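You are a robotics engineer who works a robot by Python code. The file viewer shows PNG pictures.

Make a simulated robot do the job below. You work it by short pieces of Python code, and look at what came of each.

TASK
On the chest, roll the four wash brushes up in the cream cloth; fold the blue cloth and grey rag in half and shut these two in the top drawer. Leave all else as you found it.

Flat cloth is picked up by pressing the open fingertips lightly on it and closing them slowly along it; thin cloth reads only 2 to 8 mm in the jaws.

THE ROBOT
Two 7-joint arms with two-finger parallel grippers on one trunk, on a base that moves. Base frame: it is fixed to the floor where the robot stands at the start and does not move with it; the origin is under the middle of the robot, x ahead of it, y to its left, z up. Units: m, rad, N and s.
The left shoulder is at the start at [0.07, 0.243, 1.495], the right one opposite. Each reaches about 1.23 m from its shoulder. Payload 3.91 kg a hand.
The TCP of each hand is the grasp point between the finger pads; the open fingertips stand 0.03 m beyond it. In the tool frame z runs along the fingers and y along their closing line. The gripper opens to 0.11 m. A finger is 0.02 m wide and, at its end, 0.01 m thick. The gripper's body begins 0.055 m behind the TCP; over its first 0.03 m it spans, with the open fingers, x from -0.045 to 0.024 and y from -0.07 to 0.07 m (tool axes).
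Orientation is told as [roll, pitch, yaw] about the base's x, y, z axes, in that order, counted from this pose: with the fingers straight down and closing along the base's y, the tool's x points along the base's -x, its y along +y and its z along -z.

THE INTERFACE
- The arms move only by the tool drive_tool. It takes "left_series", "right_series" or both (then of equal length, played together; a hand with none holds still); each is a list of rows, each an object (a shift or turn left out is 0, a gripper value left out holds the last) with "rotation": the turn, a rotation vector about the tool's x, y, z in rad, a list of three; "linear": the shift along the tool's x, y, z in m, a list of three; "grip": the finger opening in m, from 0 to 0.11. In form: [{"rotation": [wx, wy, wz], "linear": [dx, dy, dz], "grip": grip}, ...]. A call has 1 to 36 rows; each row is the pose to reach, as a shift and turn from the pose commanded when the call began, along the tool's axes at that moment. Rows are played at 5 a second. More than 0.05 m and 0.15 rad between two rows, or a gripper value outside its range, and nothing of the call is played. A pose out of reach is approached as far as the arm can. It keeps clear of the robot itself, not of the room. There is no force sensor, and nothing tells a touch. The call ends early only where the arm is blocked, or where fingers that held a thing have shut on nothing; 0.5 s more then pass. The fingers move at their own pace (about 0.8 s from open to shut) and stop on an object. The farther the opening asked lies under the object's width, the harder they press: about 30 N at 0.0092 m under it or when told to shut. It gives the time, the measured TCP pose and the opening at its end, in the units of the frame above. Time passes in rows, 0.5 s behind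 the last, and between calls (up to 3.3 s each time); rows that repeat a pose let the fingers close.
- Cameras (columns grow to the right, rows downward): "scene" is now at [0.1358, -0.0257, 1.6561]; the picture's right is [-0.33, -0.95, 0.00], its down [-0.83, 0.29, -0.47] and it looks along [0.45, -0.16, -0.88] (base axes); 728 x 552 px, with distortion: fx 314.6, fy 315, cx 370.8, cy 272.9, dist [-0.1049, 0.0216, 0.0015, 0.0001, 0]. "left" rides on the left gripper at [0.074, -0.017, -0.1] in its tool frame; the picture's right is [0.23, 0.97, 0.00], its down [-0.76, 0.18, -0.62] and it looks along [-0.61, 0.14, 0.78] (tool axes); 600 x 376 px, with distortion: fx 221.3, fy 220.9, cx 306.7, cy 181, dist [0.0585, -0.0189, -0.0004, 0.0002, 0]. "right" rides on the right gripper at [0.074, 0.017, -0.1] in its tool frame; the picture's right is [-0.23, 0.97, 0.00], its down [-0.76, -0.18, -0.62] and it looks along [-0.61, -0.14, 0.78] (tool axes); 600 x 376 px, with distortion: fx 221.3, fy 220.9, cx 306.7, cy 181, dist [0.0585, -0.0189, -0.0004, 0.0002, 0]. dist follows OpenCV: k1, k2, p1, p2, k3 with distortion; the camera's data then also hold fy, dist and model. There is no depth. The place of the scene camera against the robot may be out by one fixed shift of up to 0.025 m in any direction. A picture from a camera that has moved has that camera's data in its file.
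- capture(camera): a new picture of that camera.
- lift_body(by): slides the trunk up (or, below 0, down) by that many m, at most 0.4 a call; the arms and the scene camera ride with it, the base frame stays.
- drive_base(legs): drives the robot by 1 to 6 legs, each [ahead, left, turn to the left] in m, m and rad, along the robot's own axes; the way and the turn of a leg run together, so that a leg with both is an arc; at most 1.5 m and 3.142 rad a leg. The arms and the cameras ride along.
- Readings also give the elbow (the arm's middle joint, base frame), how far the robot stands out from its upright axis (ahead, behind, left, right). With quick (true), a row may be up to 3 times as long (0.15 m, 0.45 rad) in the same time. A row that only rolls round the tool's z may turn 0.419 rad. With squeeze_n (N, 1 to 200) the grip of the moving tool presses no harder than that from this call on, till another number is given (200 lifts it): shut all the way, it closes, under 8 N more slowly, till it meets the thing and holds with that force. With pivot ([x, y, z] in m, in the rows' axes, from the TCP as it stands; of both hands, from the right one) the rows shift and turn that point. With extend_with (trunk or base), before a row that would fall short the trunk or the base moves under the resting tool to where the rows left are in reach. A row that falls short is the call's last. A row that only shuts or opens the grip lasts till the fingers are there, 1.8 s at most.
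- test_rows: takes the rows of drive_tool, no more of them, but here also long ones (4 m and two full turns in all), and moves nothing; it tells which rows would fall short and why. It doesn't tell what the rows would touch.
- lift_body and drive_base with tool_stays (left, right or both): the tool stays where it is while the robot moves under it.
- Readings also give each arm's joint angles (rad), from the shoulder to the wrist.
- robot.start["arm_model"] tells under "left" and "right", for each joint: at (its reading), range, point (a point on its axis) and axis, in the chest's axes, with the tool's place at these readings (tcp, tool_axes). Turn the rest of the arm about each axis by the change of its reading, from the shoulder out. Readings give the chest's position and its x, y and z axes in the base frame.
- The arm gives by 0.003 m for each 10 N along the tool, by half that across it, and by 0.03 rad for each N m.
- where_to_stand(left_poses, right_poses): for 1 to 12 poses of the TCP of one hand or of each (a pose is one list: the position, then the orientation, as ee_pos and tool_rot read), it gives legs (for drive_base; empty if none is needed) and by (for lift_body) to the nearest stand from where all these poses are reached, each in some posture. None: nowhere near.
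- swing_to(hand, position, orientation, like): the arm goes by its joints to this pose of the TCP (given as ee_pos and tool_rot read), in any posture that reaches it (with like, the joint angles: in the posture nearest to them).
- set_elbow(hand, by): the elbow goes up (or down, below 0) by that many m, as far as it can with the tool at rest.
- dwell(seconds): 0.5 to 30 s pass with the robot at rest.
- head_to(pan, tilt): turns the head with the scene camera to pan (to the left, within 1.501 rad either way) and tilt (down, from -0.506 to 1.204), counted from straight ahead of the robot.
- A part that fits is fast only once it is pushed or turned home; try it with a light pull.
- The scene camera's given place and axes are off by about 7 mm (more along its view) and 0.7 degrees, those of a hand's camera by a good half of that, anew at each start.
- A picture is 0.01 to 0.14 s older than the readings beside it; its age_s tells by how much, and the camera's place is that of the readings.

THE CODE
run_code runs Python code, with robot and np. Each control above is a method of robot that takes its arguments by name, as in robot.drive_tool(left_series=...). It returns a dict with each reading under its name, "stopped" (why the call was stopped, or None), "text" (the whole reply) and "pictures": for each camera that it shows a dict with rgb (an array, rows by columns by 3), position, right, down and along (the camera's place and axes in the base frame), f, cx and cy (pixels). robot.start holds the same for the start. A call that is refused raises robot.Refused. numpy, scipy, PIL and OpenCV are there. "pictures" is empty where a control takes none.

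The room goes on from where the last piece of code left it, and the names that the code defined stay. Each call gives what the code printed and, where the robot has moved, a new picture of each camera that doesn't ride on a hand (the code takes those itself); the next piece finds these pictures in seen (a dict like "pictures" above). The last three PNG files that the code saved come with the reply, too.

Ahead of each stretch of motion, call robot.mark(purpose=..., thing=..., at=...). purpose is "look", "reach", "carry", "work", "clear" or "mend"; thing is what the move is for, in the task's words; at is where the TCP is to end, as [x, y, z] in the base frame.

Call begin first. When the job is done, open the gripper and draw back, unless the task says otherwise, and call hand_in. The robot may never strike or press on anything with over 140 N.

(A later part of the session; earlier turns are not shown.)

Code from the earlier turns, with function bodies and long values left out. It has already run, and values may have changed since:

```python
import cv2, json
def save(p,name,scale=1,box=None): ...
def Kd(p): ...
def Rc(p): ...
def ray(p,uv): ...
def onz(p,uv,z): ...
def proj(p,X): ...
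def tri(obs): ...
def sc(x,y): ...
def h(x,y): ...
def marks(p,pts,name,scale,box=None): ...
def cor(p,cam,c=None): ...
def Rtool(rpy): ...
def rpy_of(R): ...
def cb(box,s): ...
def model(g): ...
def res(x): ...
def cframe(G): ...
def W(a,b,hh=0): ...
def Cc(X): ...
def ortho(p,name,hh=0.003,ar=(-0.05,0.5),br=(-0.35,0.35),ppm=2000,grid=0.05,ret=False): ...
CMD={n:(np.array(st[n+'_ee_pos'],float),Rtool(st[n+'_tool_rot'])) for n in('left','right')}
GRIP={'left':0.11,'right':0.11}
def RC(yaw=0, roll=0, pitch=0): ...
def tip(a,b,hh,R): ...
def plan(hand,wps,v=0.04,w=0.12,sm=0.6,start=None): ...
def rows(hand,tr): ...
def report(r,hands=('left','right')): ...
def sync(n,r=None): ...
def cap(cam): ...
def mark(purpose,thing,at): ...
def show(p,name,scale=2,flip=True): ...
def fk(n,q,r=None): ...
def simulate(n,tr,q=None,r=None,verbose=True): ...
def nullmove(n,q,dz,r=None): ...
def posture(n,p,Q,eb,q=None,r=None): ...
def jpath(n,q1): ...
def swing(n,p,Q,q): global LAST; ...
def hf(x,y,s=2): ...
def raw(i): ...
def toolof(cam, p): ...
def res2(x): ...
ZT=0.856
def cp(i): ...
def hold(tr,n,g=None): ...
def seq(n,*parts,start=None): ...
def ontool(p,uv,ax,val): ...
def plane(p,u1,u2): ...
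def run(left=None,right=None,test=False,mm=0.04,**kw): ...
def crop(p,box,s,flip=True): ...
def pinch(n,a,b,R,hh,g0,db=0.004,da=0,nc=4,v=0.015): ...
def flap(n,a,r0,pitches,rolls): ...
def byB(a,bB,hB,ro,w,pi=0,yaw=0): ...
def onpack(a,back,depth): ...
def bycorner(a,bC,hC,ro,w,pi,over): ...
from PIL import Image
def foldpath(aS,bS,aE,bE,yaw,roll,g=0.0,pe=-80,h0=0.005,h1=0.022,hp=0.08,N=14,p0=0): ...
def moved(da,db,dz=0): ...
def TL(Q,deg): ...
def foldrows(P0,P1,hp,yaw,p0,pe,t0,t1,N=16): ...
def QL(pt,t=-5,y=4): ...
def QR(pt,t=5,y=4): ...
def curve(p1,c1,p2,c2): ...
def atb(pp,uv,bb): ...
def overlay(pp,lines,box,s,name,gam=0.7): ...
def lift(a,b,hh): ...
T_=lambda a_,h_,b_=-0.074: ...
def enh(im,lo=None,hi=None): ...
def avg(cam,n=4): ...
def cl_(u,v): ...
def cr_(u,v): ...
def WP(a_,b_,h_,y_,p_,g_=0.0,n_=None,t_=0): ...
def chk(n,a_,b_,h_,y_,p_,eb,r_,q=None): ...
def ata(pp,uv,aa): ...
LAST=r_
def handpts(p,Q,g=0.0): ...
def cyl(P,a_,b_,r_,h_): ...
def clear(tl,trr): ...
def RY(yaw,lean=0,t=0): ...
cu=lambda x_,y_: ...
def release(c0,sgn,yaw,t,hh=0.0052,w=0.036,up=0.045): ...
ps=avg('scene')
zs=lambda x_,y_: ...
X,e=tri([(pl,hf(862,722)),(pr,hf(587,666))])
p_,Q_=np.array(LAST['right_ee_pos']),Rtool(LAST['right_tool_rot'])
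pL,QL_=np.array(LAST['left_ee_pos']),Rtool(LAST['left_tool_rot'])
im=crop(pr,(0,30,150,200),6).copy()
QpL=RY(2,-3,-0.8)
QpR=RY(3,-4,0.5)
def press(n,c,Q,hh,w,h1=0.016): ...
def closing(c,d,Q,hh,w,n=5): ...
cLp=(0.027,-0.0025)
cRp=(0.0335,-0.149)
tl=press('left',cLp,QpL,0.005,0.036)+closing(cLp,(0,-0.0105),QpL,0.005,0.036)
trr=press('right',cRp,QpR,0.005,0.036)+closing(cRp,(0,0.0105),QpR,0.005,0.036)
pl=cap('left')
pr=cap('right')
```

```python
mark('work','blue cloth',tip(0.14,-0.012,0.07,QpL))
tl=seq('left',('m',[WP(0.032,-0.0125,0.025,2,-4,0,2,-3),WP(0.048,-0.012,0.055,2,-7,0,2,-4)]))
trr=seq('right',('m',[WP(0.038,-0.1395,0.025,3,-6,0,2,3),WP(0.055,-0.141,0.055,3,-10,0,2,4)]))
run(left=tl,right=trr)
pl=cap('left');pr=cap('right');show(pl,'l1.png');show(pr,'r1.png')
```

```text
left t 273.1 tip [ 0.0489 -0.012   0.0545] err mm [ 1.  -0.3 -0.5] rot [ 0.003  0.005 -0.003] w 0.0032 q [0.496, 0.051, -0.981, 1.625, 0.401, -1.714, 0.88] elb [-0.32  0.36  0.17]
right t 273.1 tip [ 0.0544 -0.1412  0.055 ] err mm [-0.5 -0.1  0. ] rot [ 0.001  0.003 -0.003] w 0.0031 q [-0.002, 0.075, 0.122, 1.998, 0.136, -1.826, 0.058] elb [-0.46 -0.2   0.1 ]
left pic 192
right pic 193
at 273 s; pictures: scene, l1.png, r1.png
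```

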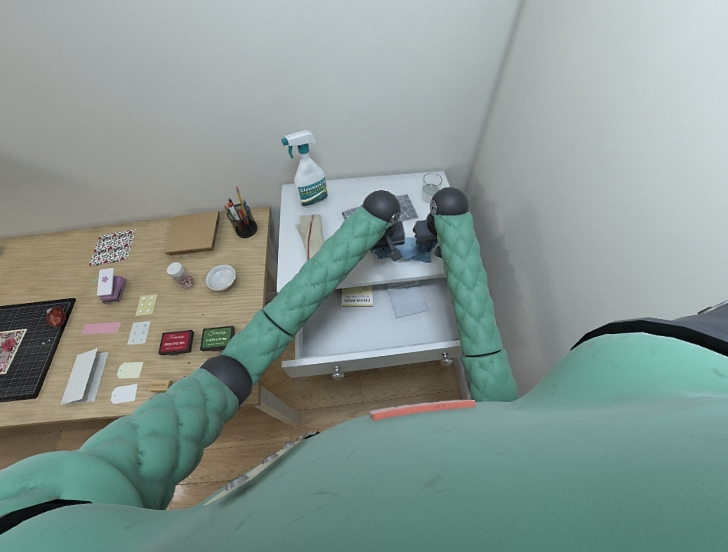

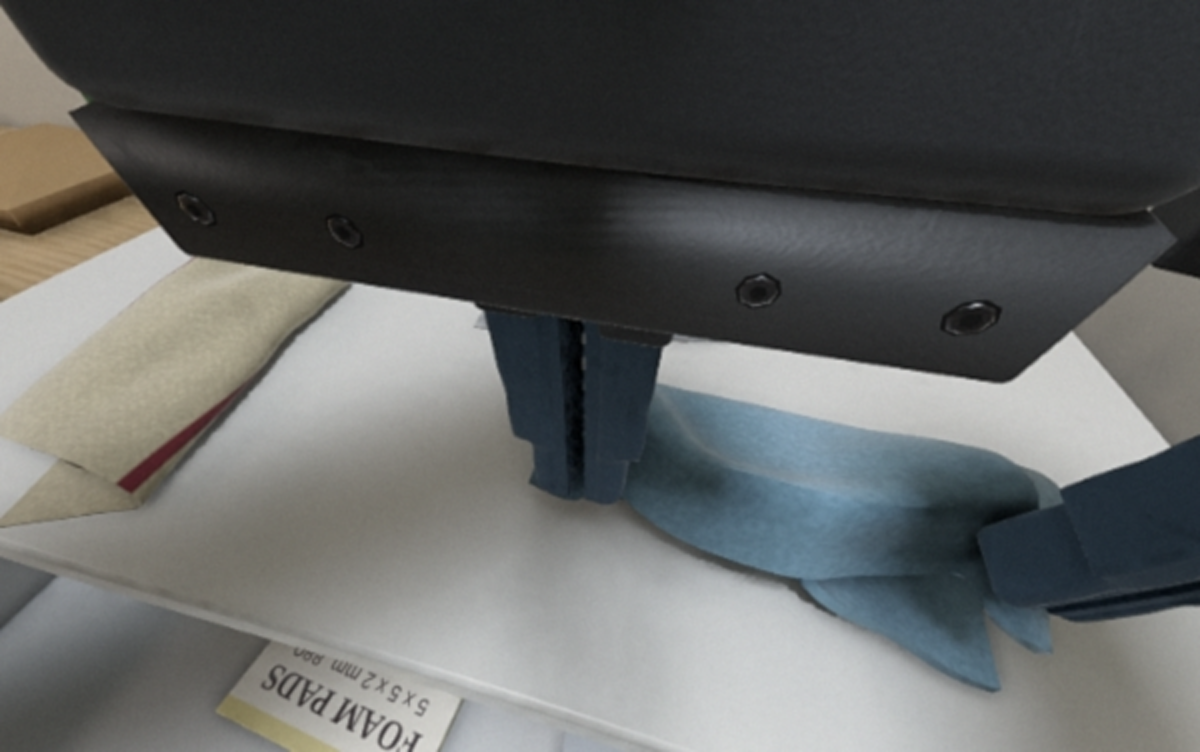

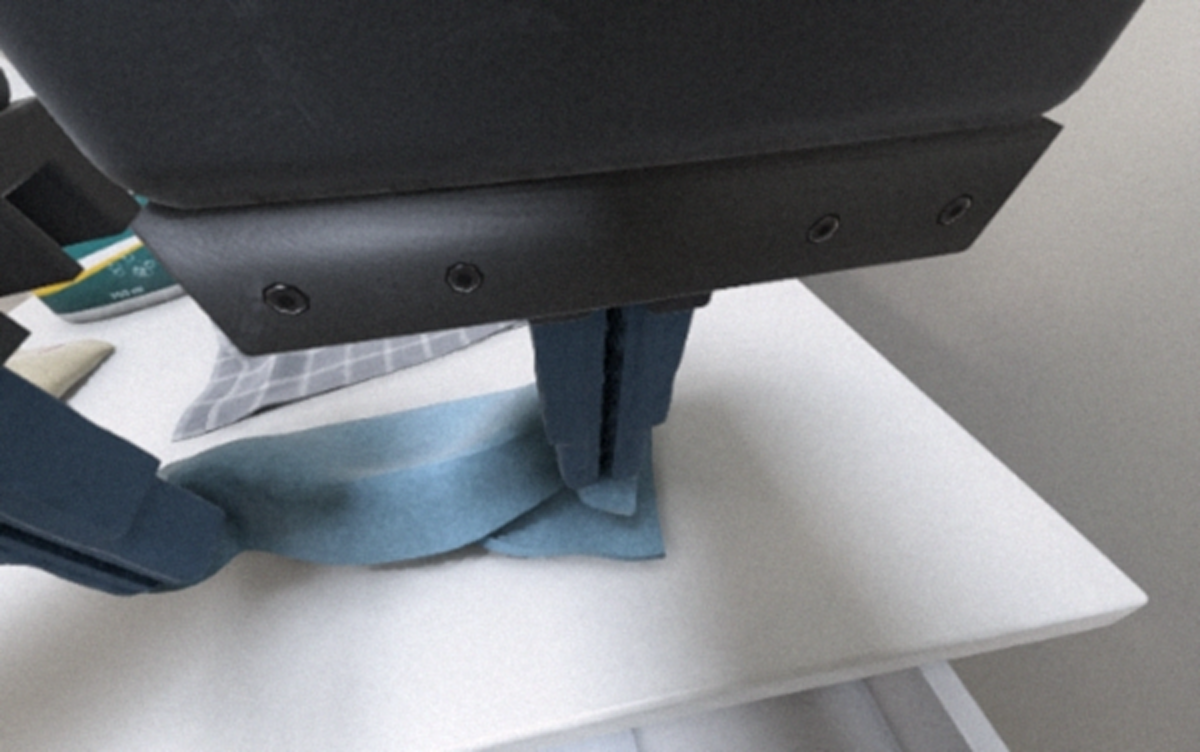

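```python
pl=avg('left');pr=avg('right');ps=avg('scene')
g_=lambda im:(255*(im/255.)**0.6).astype(np.uint8)
Image.fromarray(g_(crop(pl,(240,170,460,320),6))).save('l1.png')
Image.fromarray(g_(crop(pr,(30,190,290,310),6))).save('r1.png')
Image.fromarray(g_(crop(ps,(355,215,455,280),13,flip=False))).save('z.png')
for q_ in[(0.04,0.012,0.007),(0.122,0.028,0.012),(0.047,-0.04,0.007)]: print(np.array([599,375])*2-proj(pl,W(*q_))[0]*2,np.array([599,375])*2-proj(pr,W(*q_))[0]*2)
```

```text
left pic 194
right pic 195
scene pic 196
[504.2017 541.1352] [182.5538 656.6191]
[535.2085 378.2975] [228.367  469.4375]
[641.7092 563.0349] [342.5929 602.5048]
at 273 s; pictures: l1.png, r1.png, z.png
```

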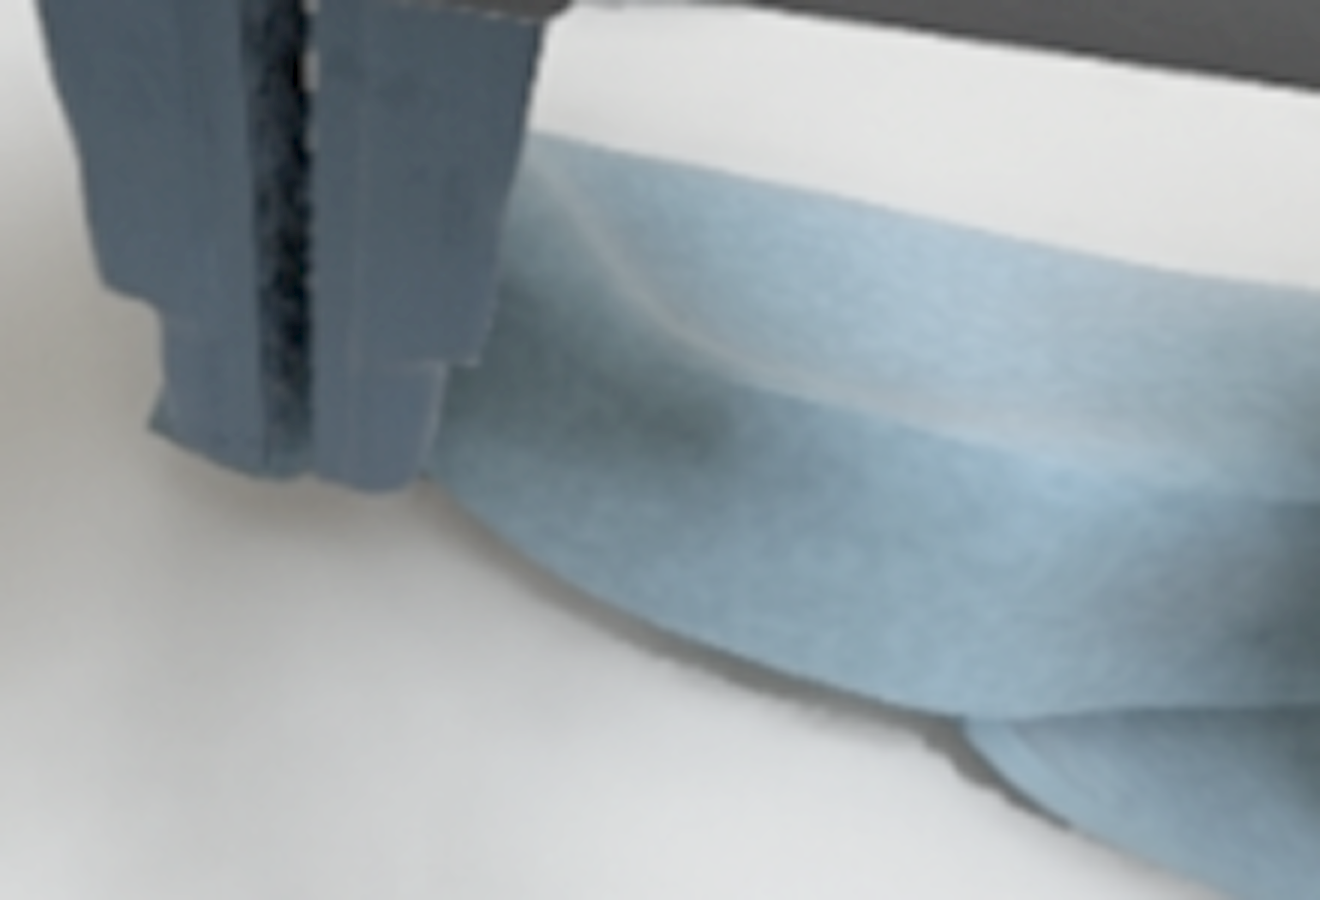

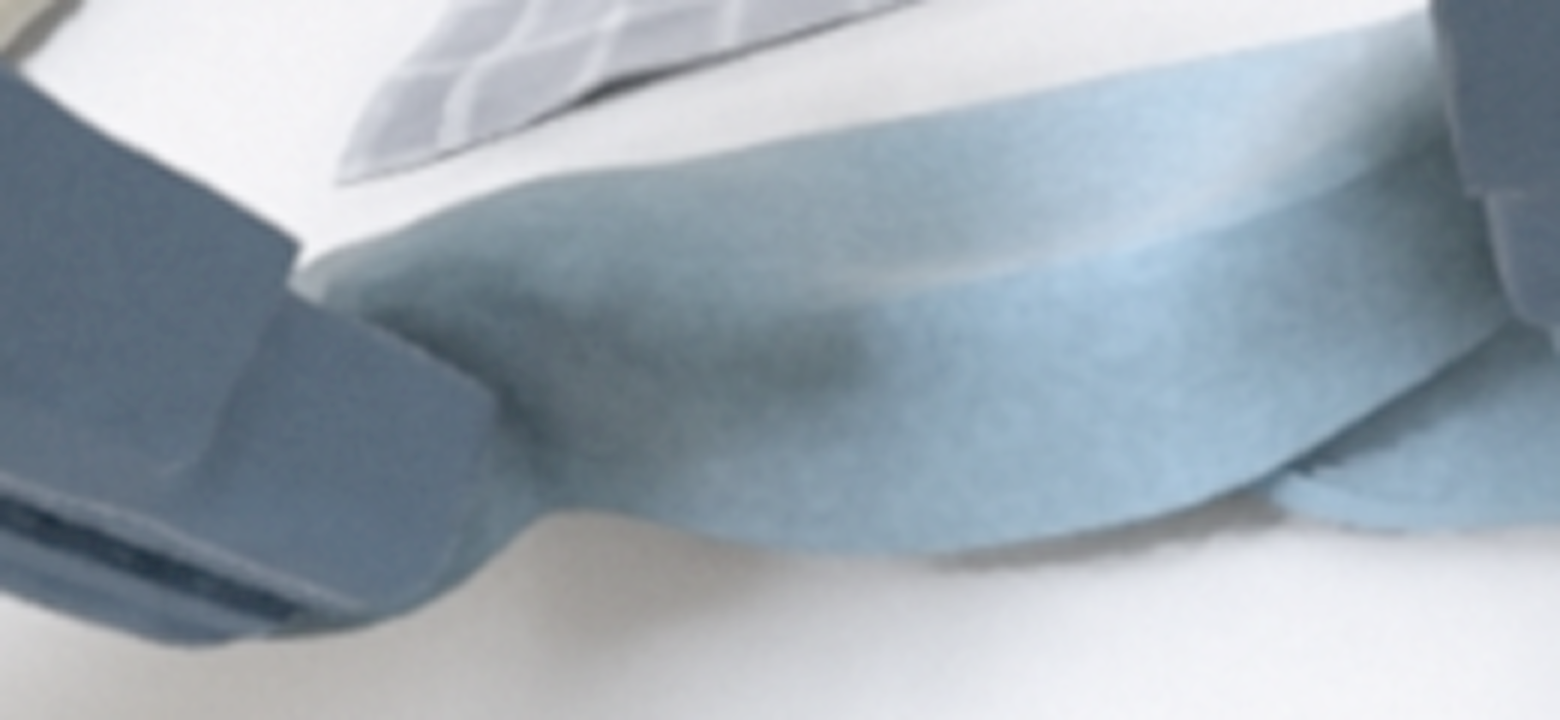

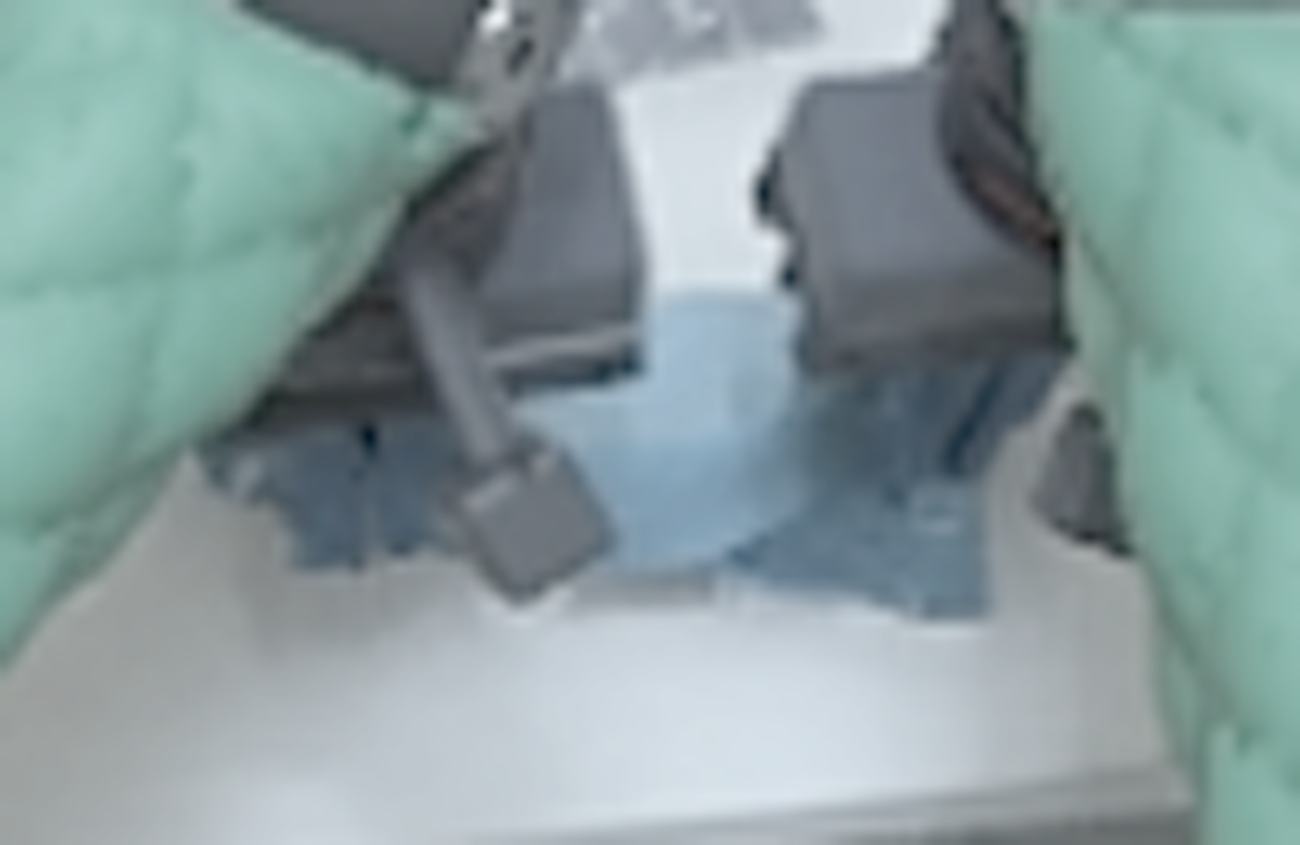

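```python
tl=seq('left',('m',[WP(0.085,-0.008,0.088,2,-32,0,4,-4)]))
trr=seq('right',('m',[WP(0.092,-0.145,0.088,3,-32,0,4,4)]))
run(left=tl,right=trr)
pl=avg('left');pr=avg('right');ps=avg('scene')
Image.fromarray(g_(crop(pl,(200,180,600,376),4))).save('l1.png')
Image.fromarray(g_(crop(pr,(0,180,400,376),4))).save('r1.png')
Image.fromarray(g_(crop(ps,(355,215,455,280),13,flip=False))).save('z.png')
```

```text
left t 274.6 tip [ 0.086  -0.0078  0.0881] err mm [ 1.  -0.   0.1] rot [ 0.    -0.001 -0.   ] w 0.0032 q [0.492, 0.127, -1.072, 1.744, 0.089, -1.459, 0.953] elb [-0.33  0.4   0.17]
right t 274.6 tip [ 0.0916 -0.145   0.0874] err mm [-0.3  0.  -0.6] rot [ 0.004  0.    -0.004] w 0.0031 q [-0.077, 0.072, 0.126, 2.08, 0.108, -1.449, 0.033] elb [-0.5 -0.2  0.1]
left pic 197
right pic 198
scene pic 199
at 275 s; pictures: scene, l1.png, r1.png, z.png
```

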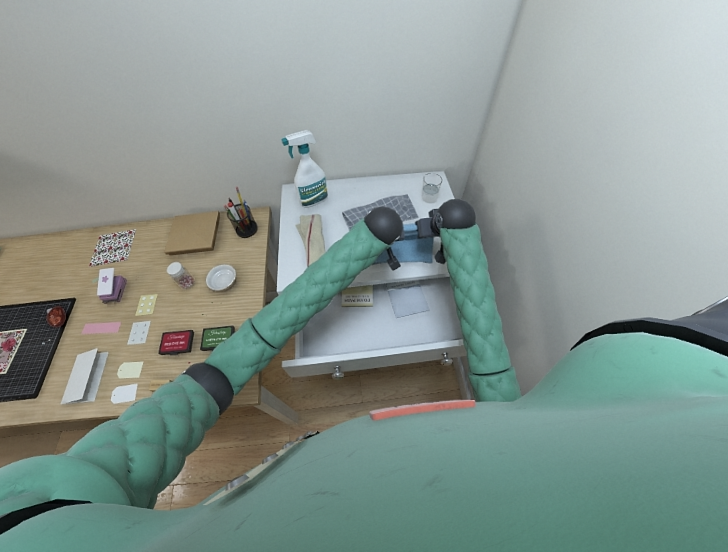

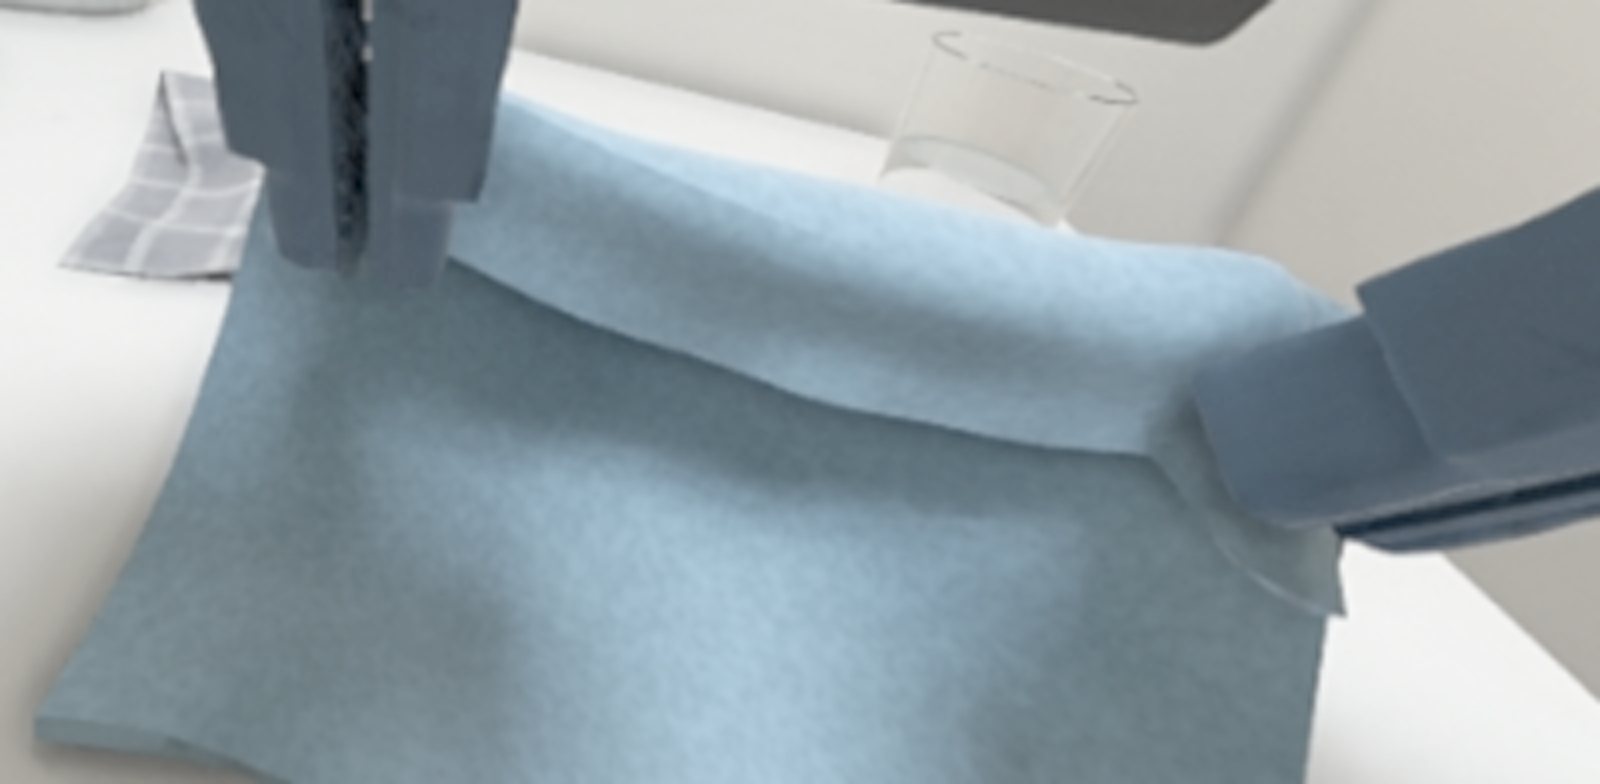

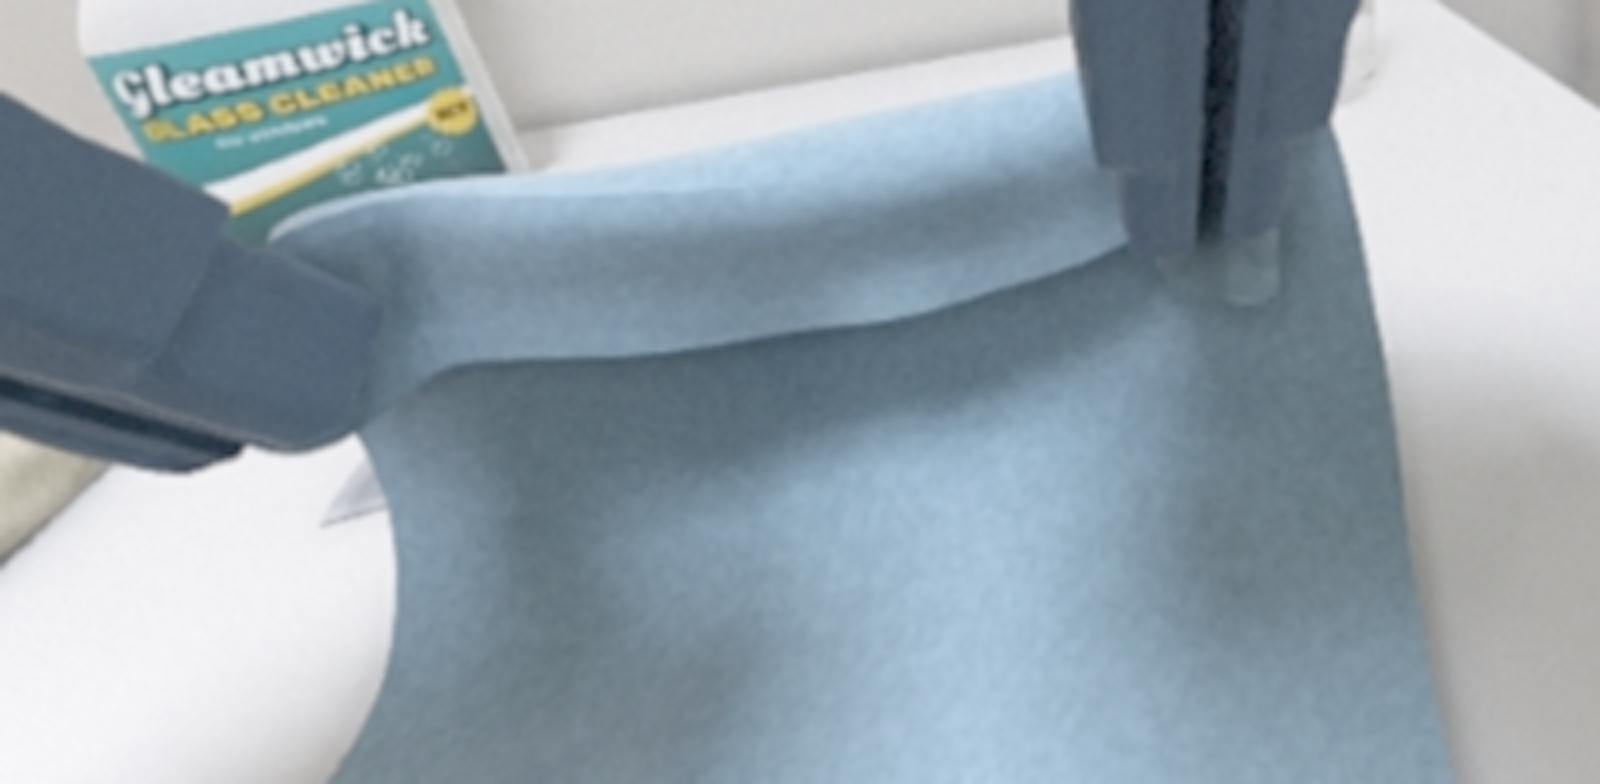

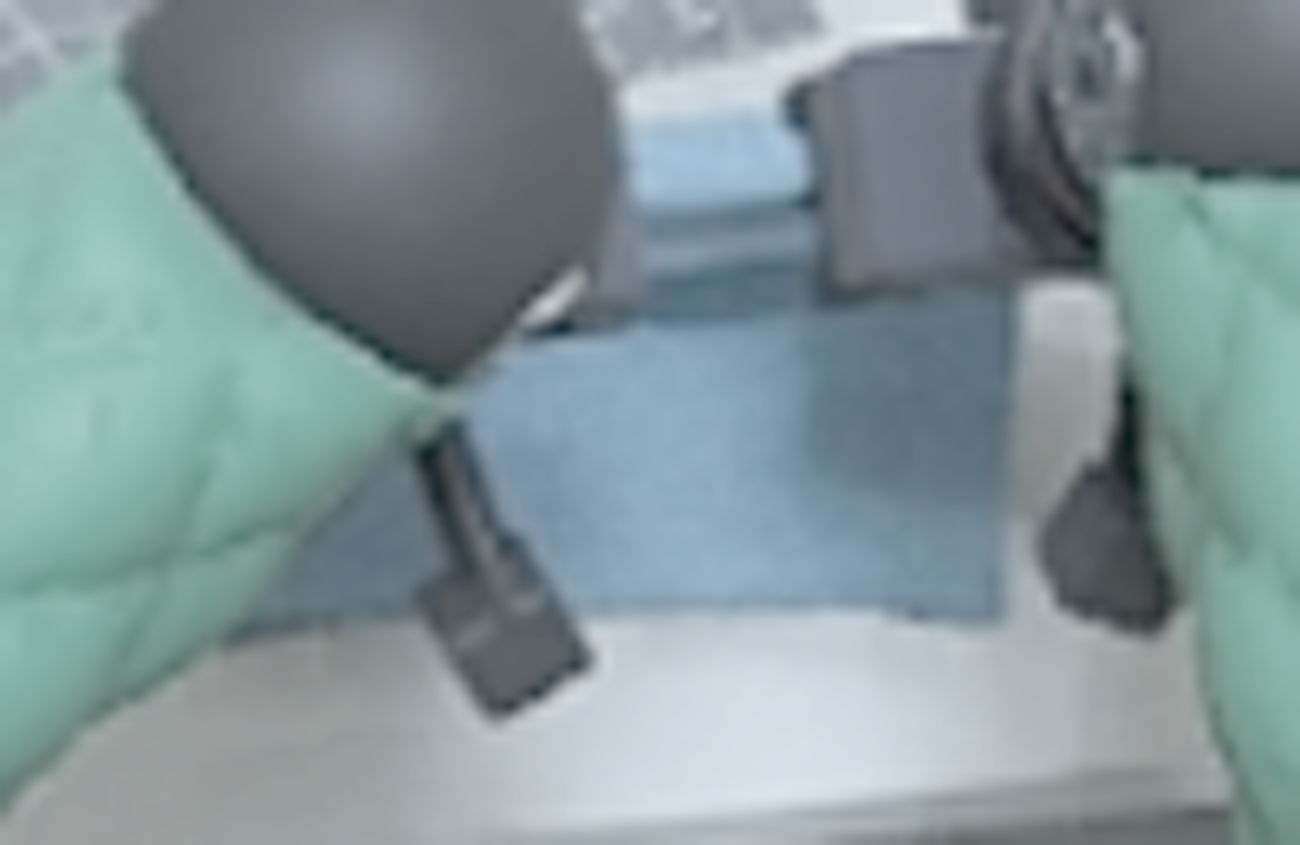

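```python
pl=avg('left');pr=avg('right');ps=avg('scene')
show(pl,'l.png');show(pr,'r.png');show(ps,'s.png')
```

```text
left pic 200
right pic 201
scene pic 202
at 275 s; pictures: l.png, r.png, s.png
```

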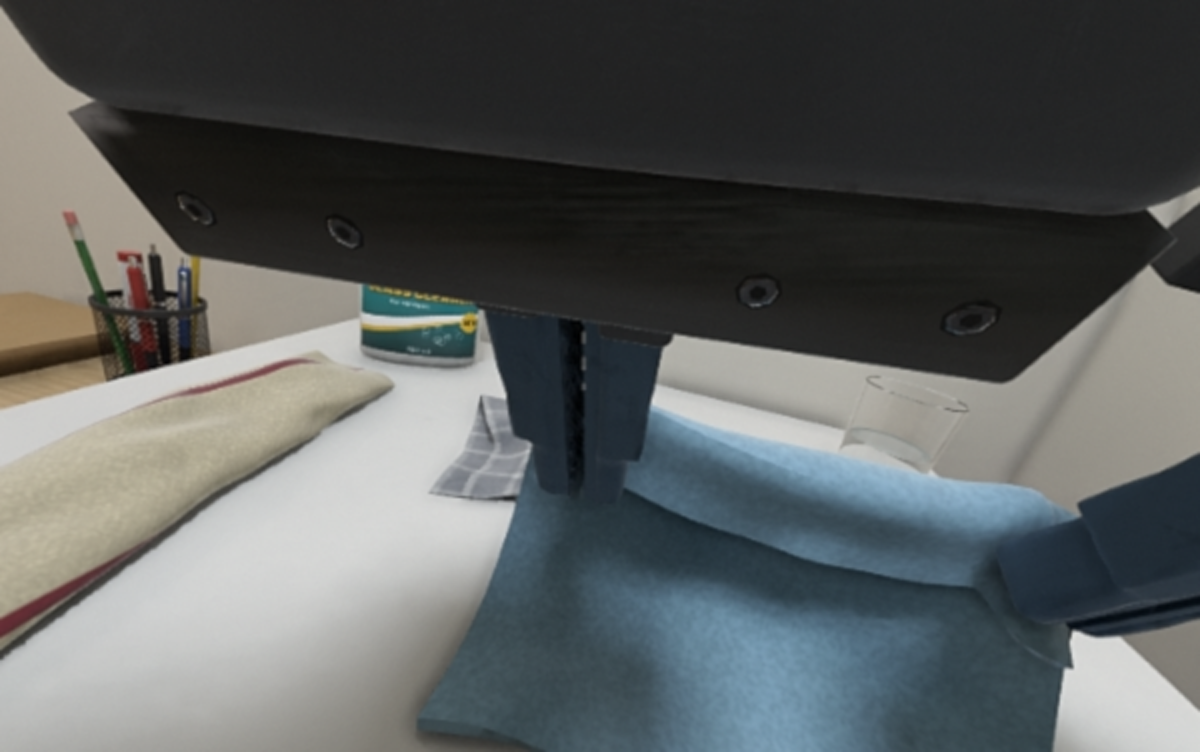

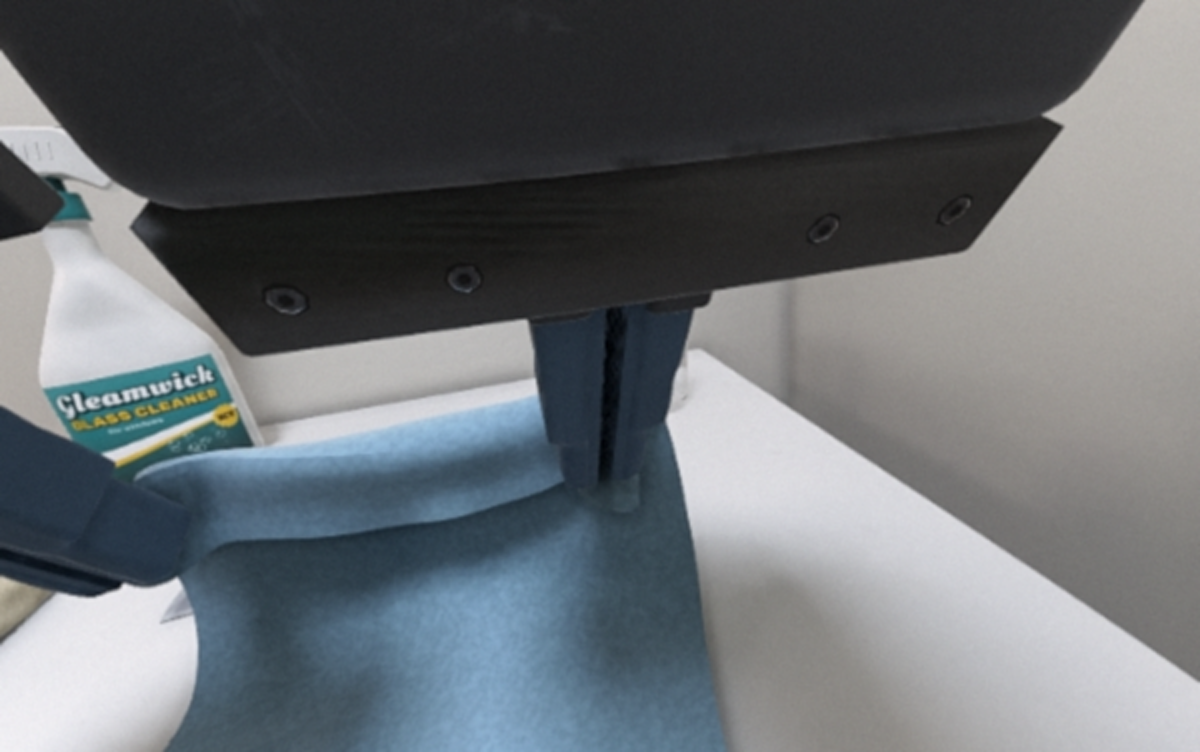

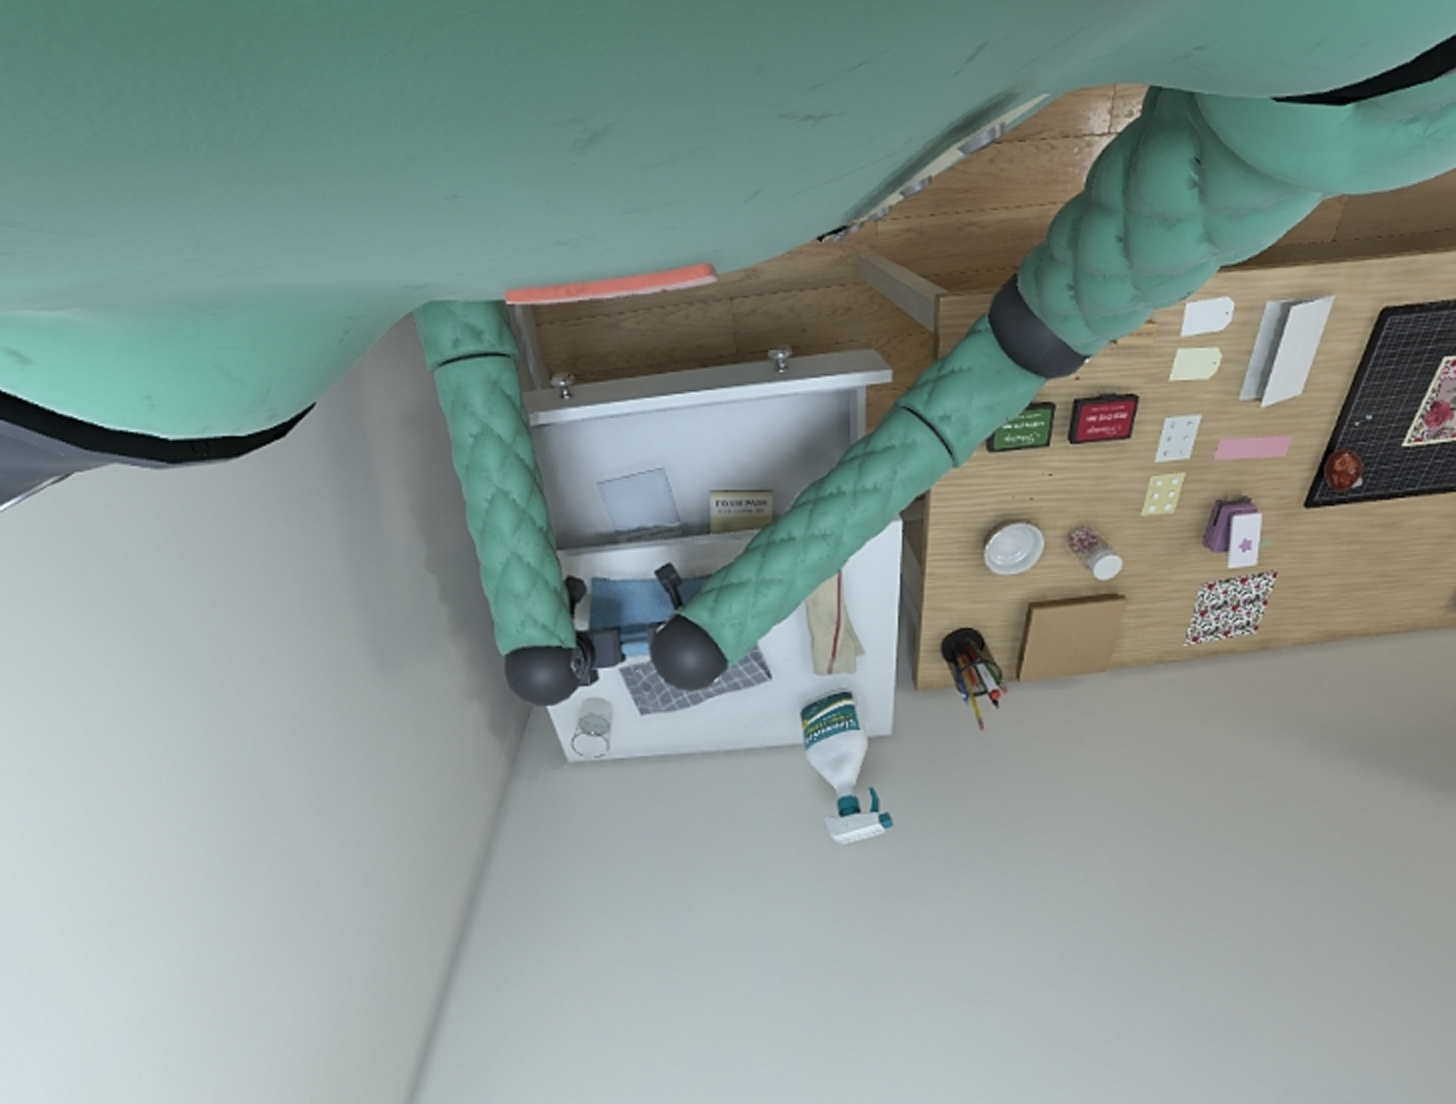

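```python
ortho(pl,'ol.png',hh=0.003,ar=(-0.02,0.2),br=(-0.23,0.1),ppm=3000,grid=0.02)
ortho(ps,'os.png',hh=0.003,ar=(-0.02,0.2),br=(-0.23,0.1),ppm=3000,grid=0.02)
ortho(pr,'or.png',hh=0.003,ar=(-0.02,0.2),br=(-0.23,0.1),ppm=3000,grid=0.02)
for n in('left','right'): print(n,Cc(CMD[n][0]+CMD[n][1][:,2]*0.03).round(4),GRIP[n])
```

```text
left [ 0.085 -0.008  0.088] 0
right [ 0.092 -0.145  0.088] 0
at 275 s; pictures: ol.png, os.png, or.png
```

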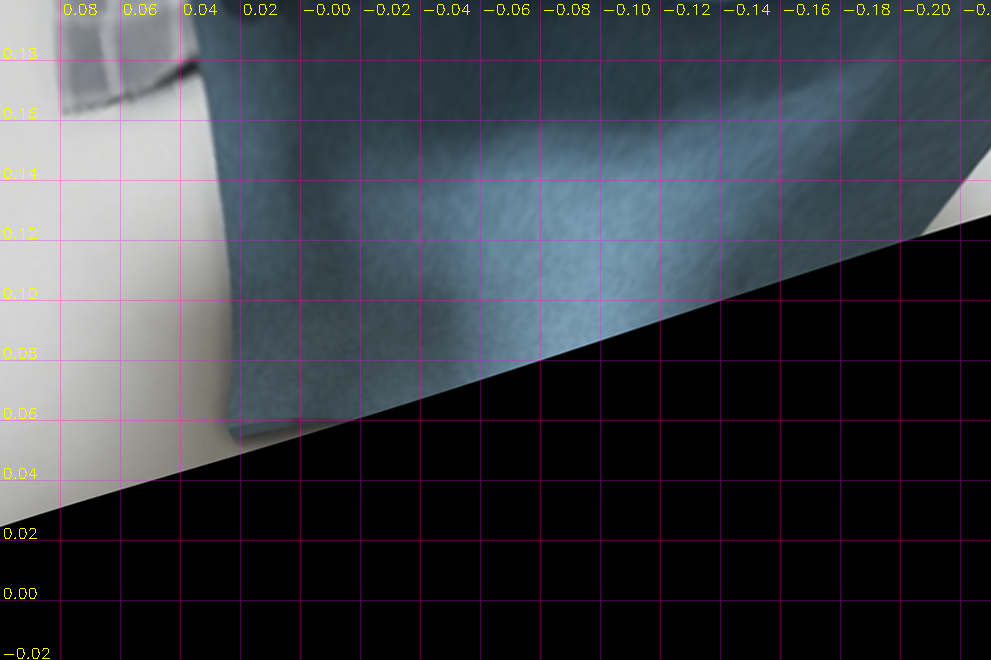

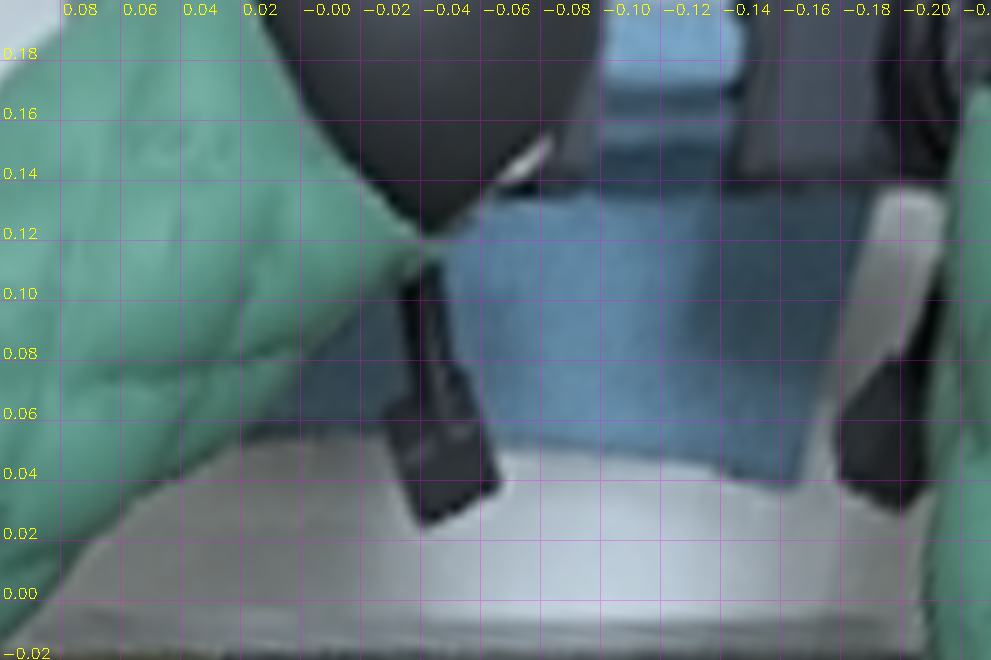

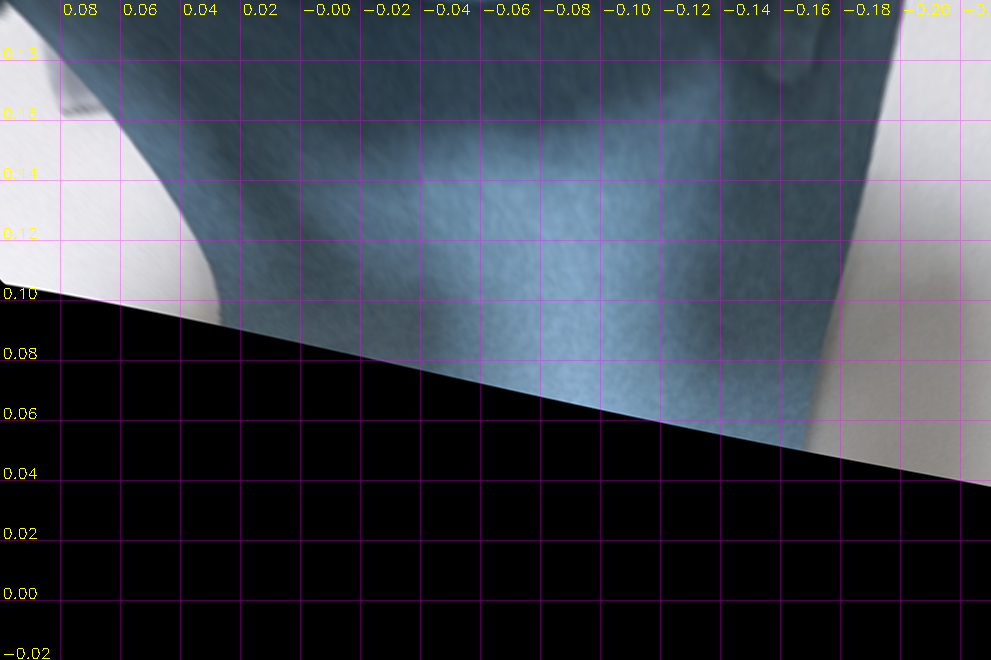

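```python
def pair(a,b,h,yaw,pit,sp=0.135,t=4,g=0.0,n=None,hy=None):
    y=np.radians(yaw);d=np.array([-np.sin(y),np.cos(y)])*sp/2
    hy=yaw if hy is None else hy
    return WP(a+d[0],b+d[1],h,hy,pit,g,n,-t),WP(a-d[0],b-d[1],h,hy,pit,g,n,t)
P=[pair(0.125,-0.079,0.084,-2,-20),pair(0.150,-0.081,0.070,-5,-9,n=2),pair(0.150,-0.081,0.066,-5,-8,n=1),pair(0.115,-0.077,0.046,-5,-5,n=3),pair(0.080,-0.074,0.027,-5,-4,n=3)]
tl=seq('left',('m',[p[0] for p in P],dict(v=0.02,w=0.09)));trr=seq('right',('m',[p[1] for p in P],dict(v=0.02,w=0.09)))
print(len(tl),len(trr));clear(tl,trr);run(tl,trr,test=True)
for x,y in zip(tl,trr): print(Cc(x[0]+x[1][:,2]*.03).round(3),Cc(y[0]+y[1][:,2]*.03).round(3))
```

```text
13 13
{'glass': np.float64(0.138), 'bottle': np.float64(0.186), 'hands': np.float64(0.027)}
left sim end q [ 0.57  0.03 -0.99  1.46  0.49 -1.65  0.73] elbow [-0.282  0.359  0.193] min b 0.341 min h 0.182 max err 0.0001 margin [1.68 0.39 1.52 0.85 2.36 0.36 2.11]
right sim end q [ 0.07  0.04  0.15  1.86  0.1  -1.86  0.15] elbow [-0.422 -0.174  0.102] min b -0.197 min h 0.099 max err 0.0001 margin [1.14 0.44 2.41 0.49 2.76 0.14 2.86]
13 rows: every row is in reach
[ 0.102 -0.009  0.086] [ 0.104 -0.146  0.086]
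[ 0.118 -0.011  0.084] [ 0.116 -0.146  0.085]
[ 0.133 -0.012  0.081] [ 0.126 -0.147  0.081]
[ 0.146 -0.013  0.075] [ 0.136 -0.148  0.075]
[ 0.154 -0.014  0.069] [ 0.142 -0.148  0.07 ]
[ 0.152 -0.013  0.064] [ 0.14  -0.148  0.065]
[ 0.143 -0.012  0.058] [ 0.131 -0.147  0.059]
[ 0.131 -0.011  0.052] [ 0.12  -0.145  0.052]
[ 0.12  -0.01   0.046] [ 0.108 -0.144  0.046]
[ 0.109 -0.009  0.039] [ 0.097 -0.143  0.039]
[ 0.097 -0.008  0.033] [ 0.086 -0.142  0.033]
[ 0.089 -0.007  0.028] [ 0.077 -0.141  0.028]
[ 0.086 -0.007  0.027] [ 0.074 -0.141  0.027]
at 275 s; pictures: scene
```

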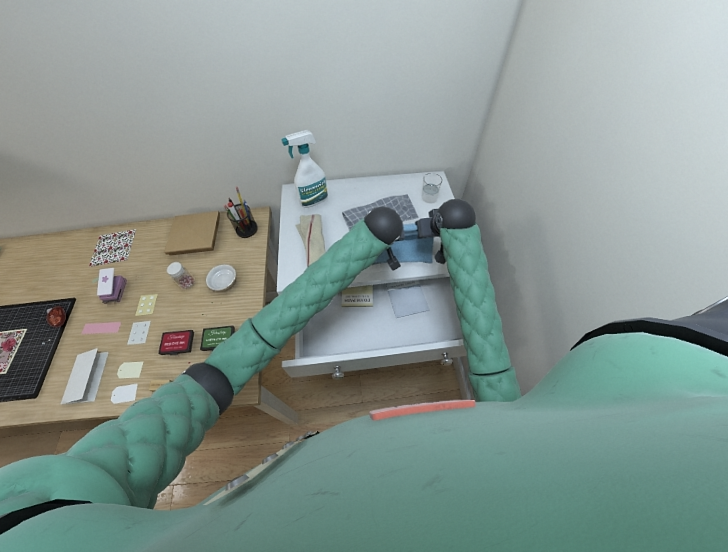

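```python
mark('work','blue cloth',tl[-1][0]);run(tl,trr)
pl=avg('left');pr=avg('right');ps=avg('scene')
show(pl,'l.png');show(pr,'r.png');Image.fromarray(crop(ps,(300,170,500,320),6,False)).save('s.png')
```

```text
left t 277.6 tip [ 0.0866 -0.0068  0.0264] err mm [ 0.7 -0.4 -0.6] rot [0.005 0.    0.   ] w 0.0032 q [0.559, 0.035, -0.991, 1.478, 0.48, -1.662, 0.733] elb [-0.29  0.36  0.19]
right t 277.6 tip [ 0.0737 -0.1412  0.0265] err mm [-0.4  0.2 -0.5] rot [-0.003  0.     0.002] w 0.0029 q [0.058, 0.037, 0.154, 1.887, 0.094, -1.862, 0.141] elb [-0.43 -0.17  0.1 ]
left pic 203
right pic 204
scene pic 205
at 278 s; pictures: scene, l.png, r.png, s.png
```

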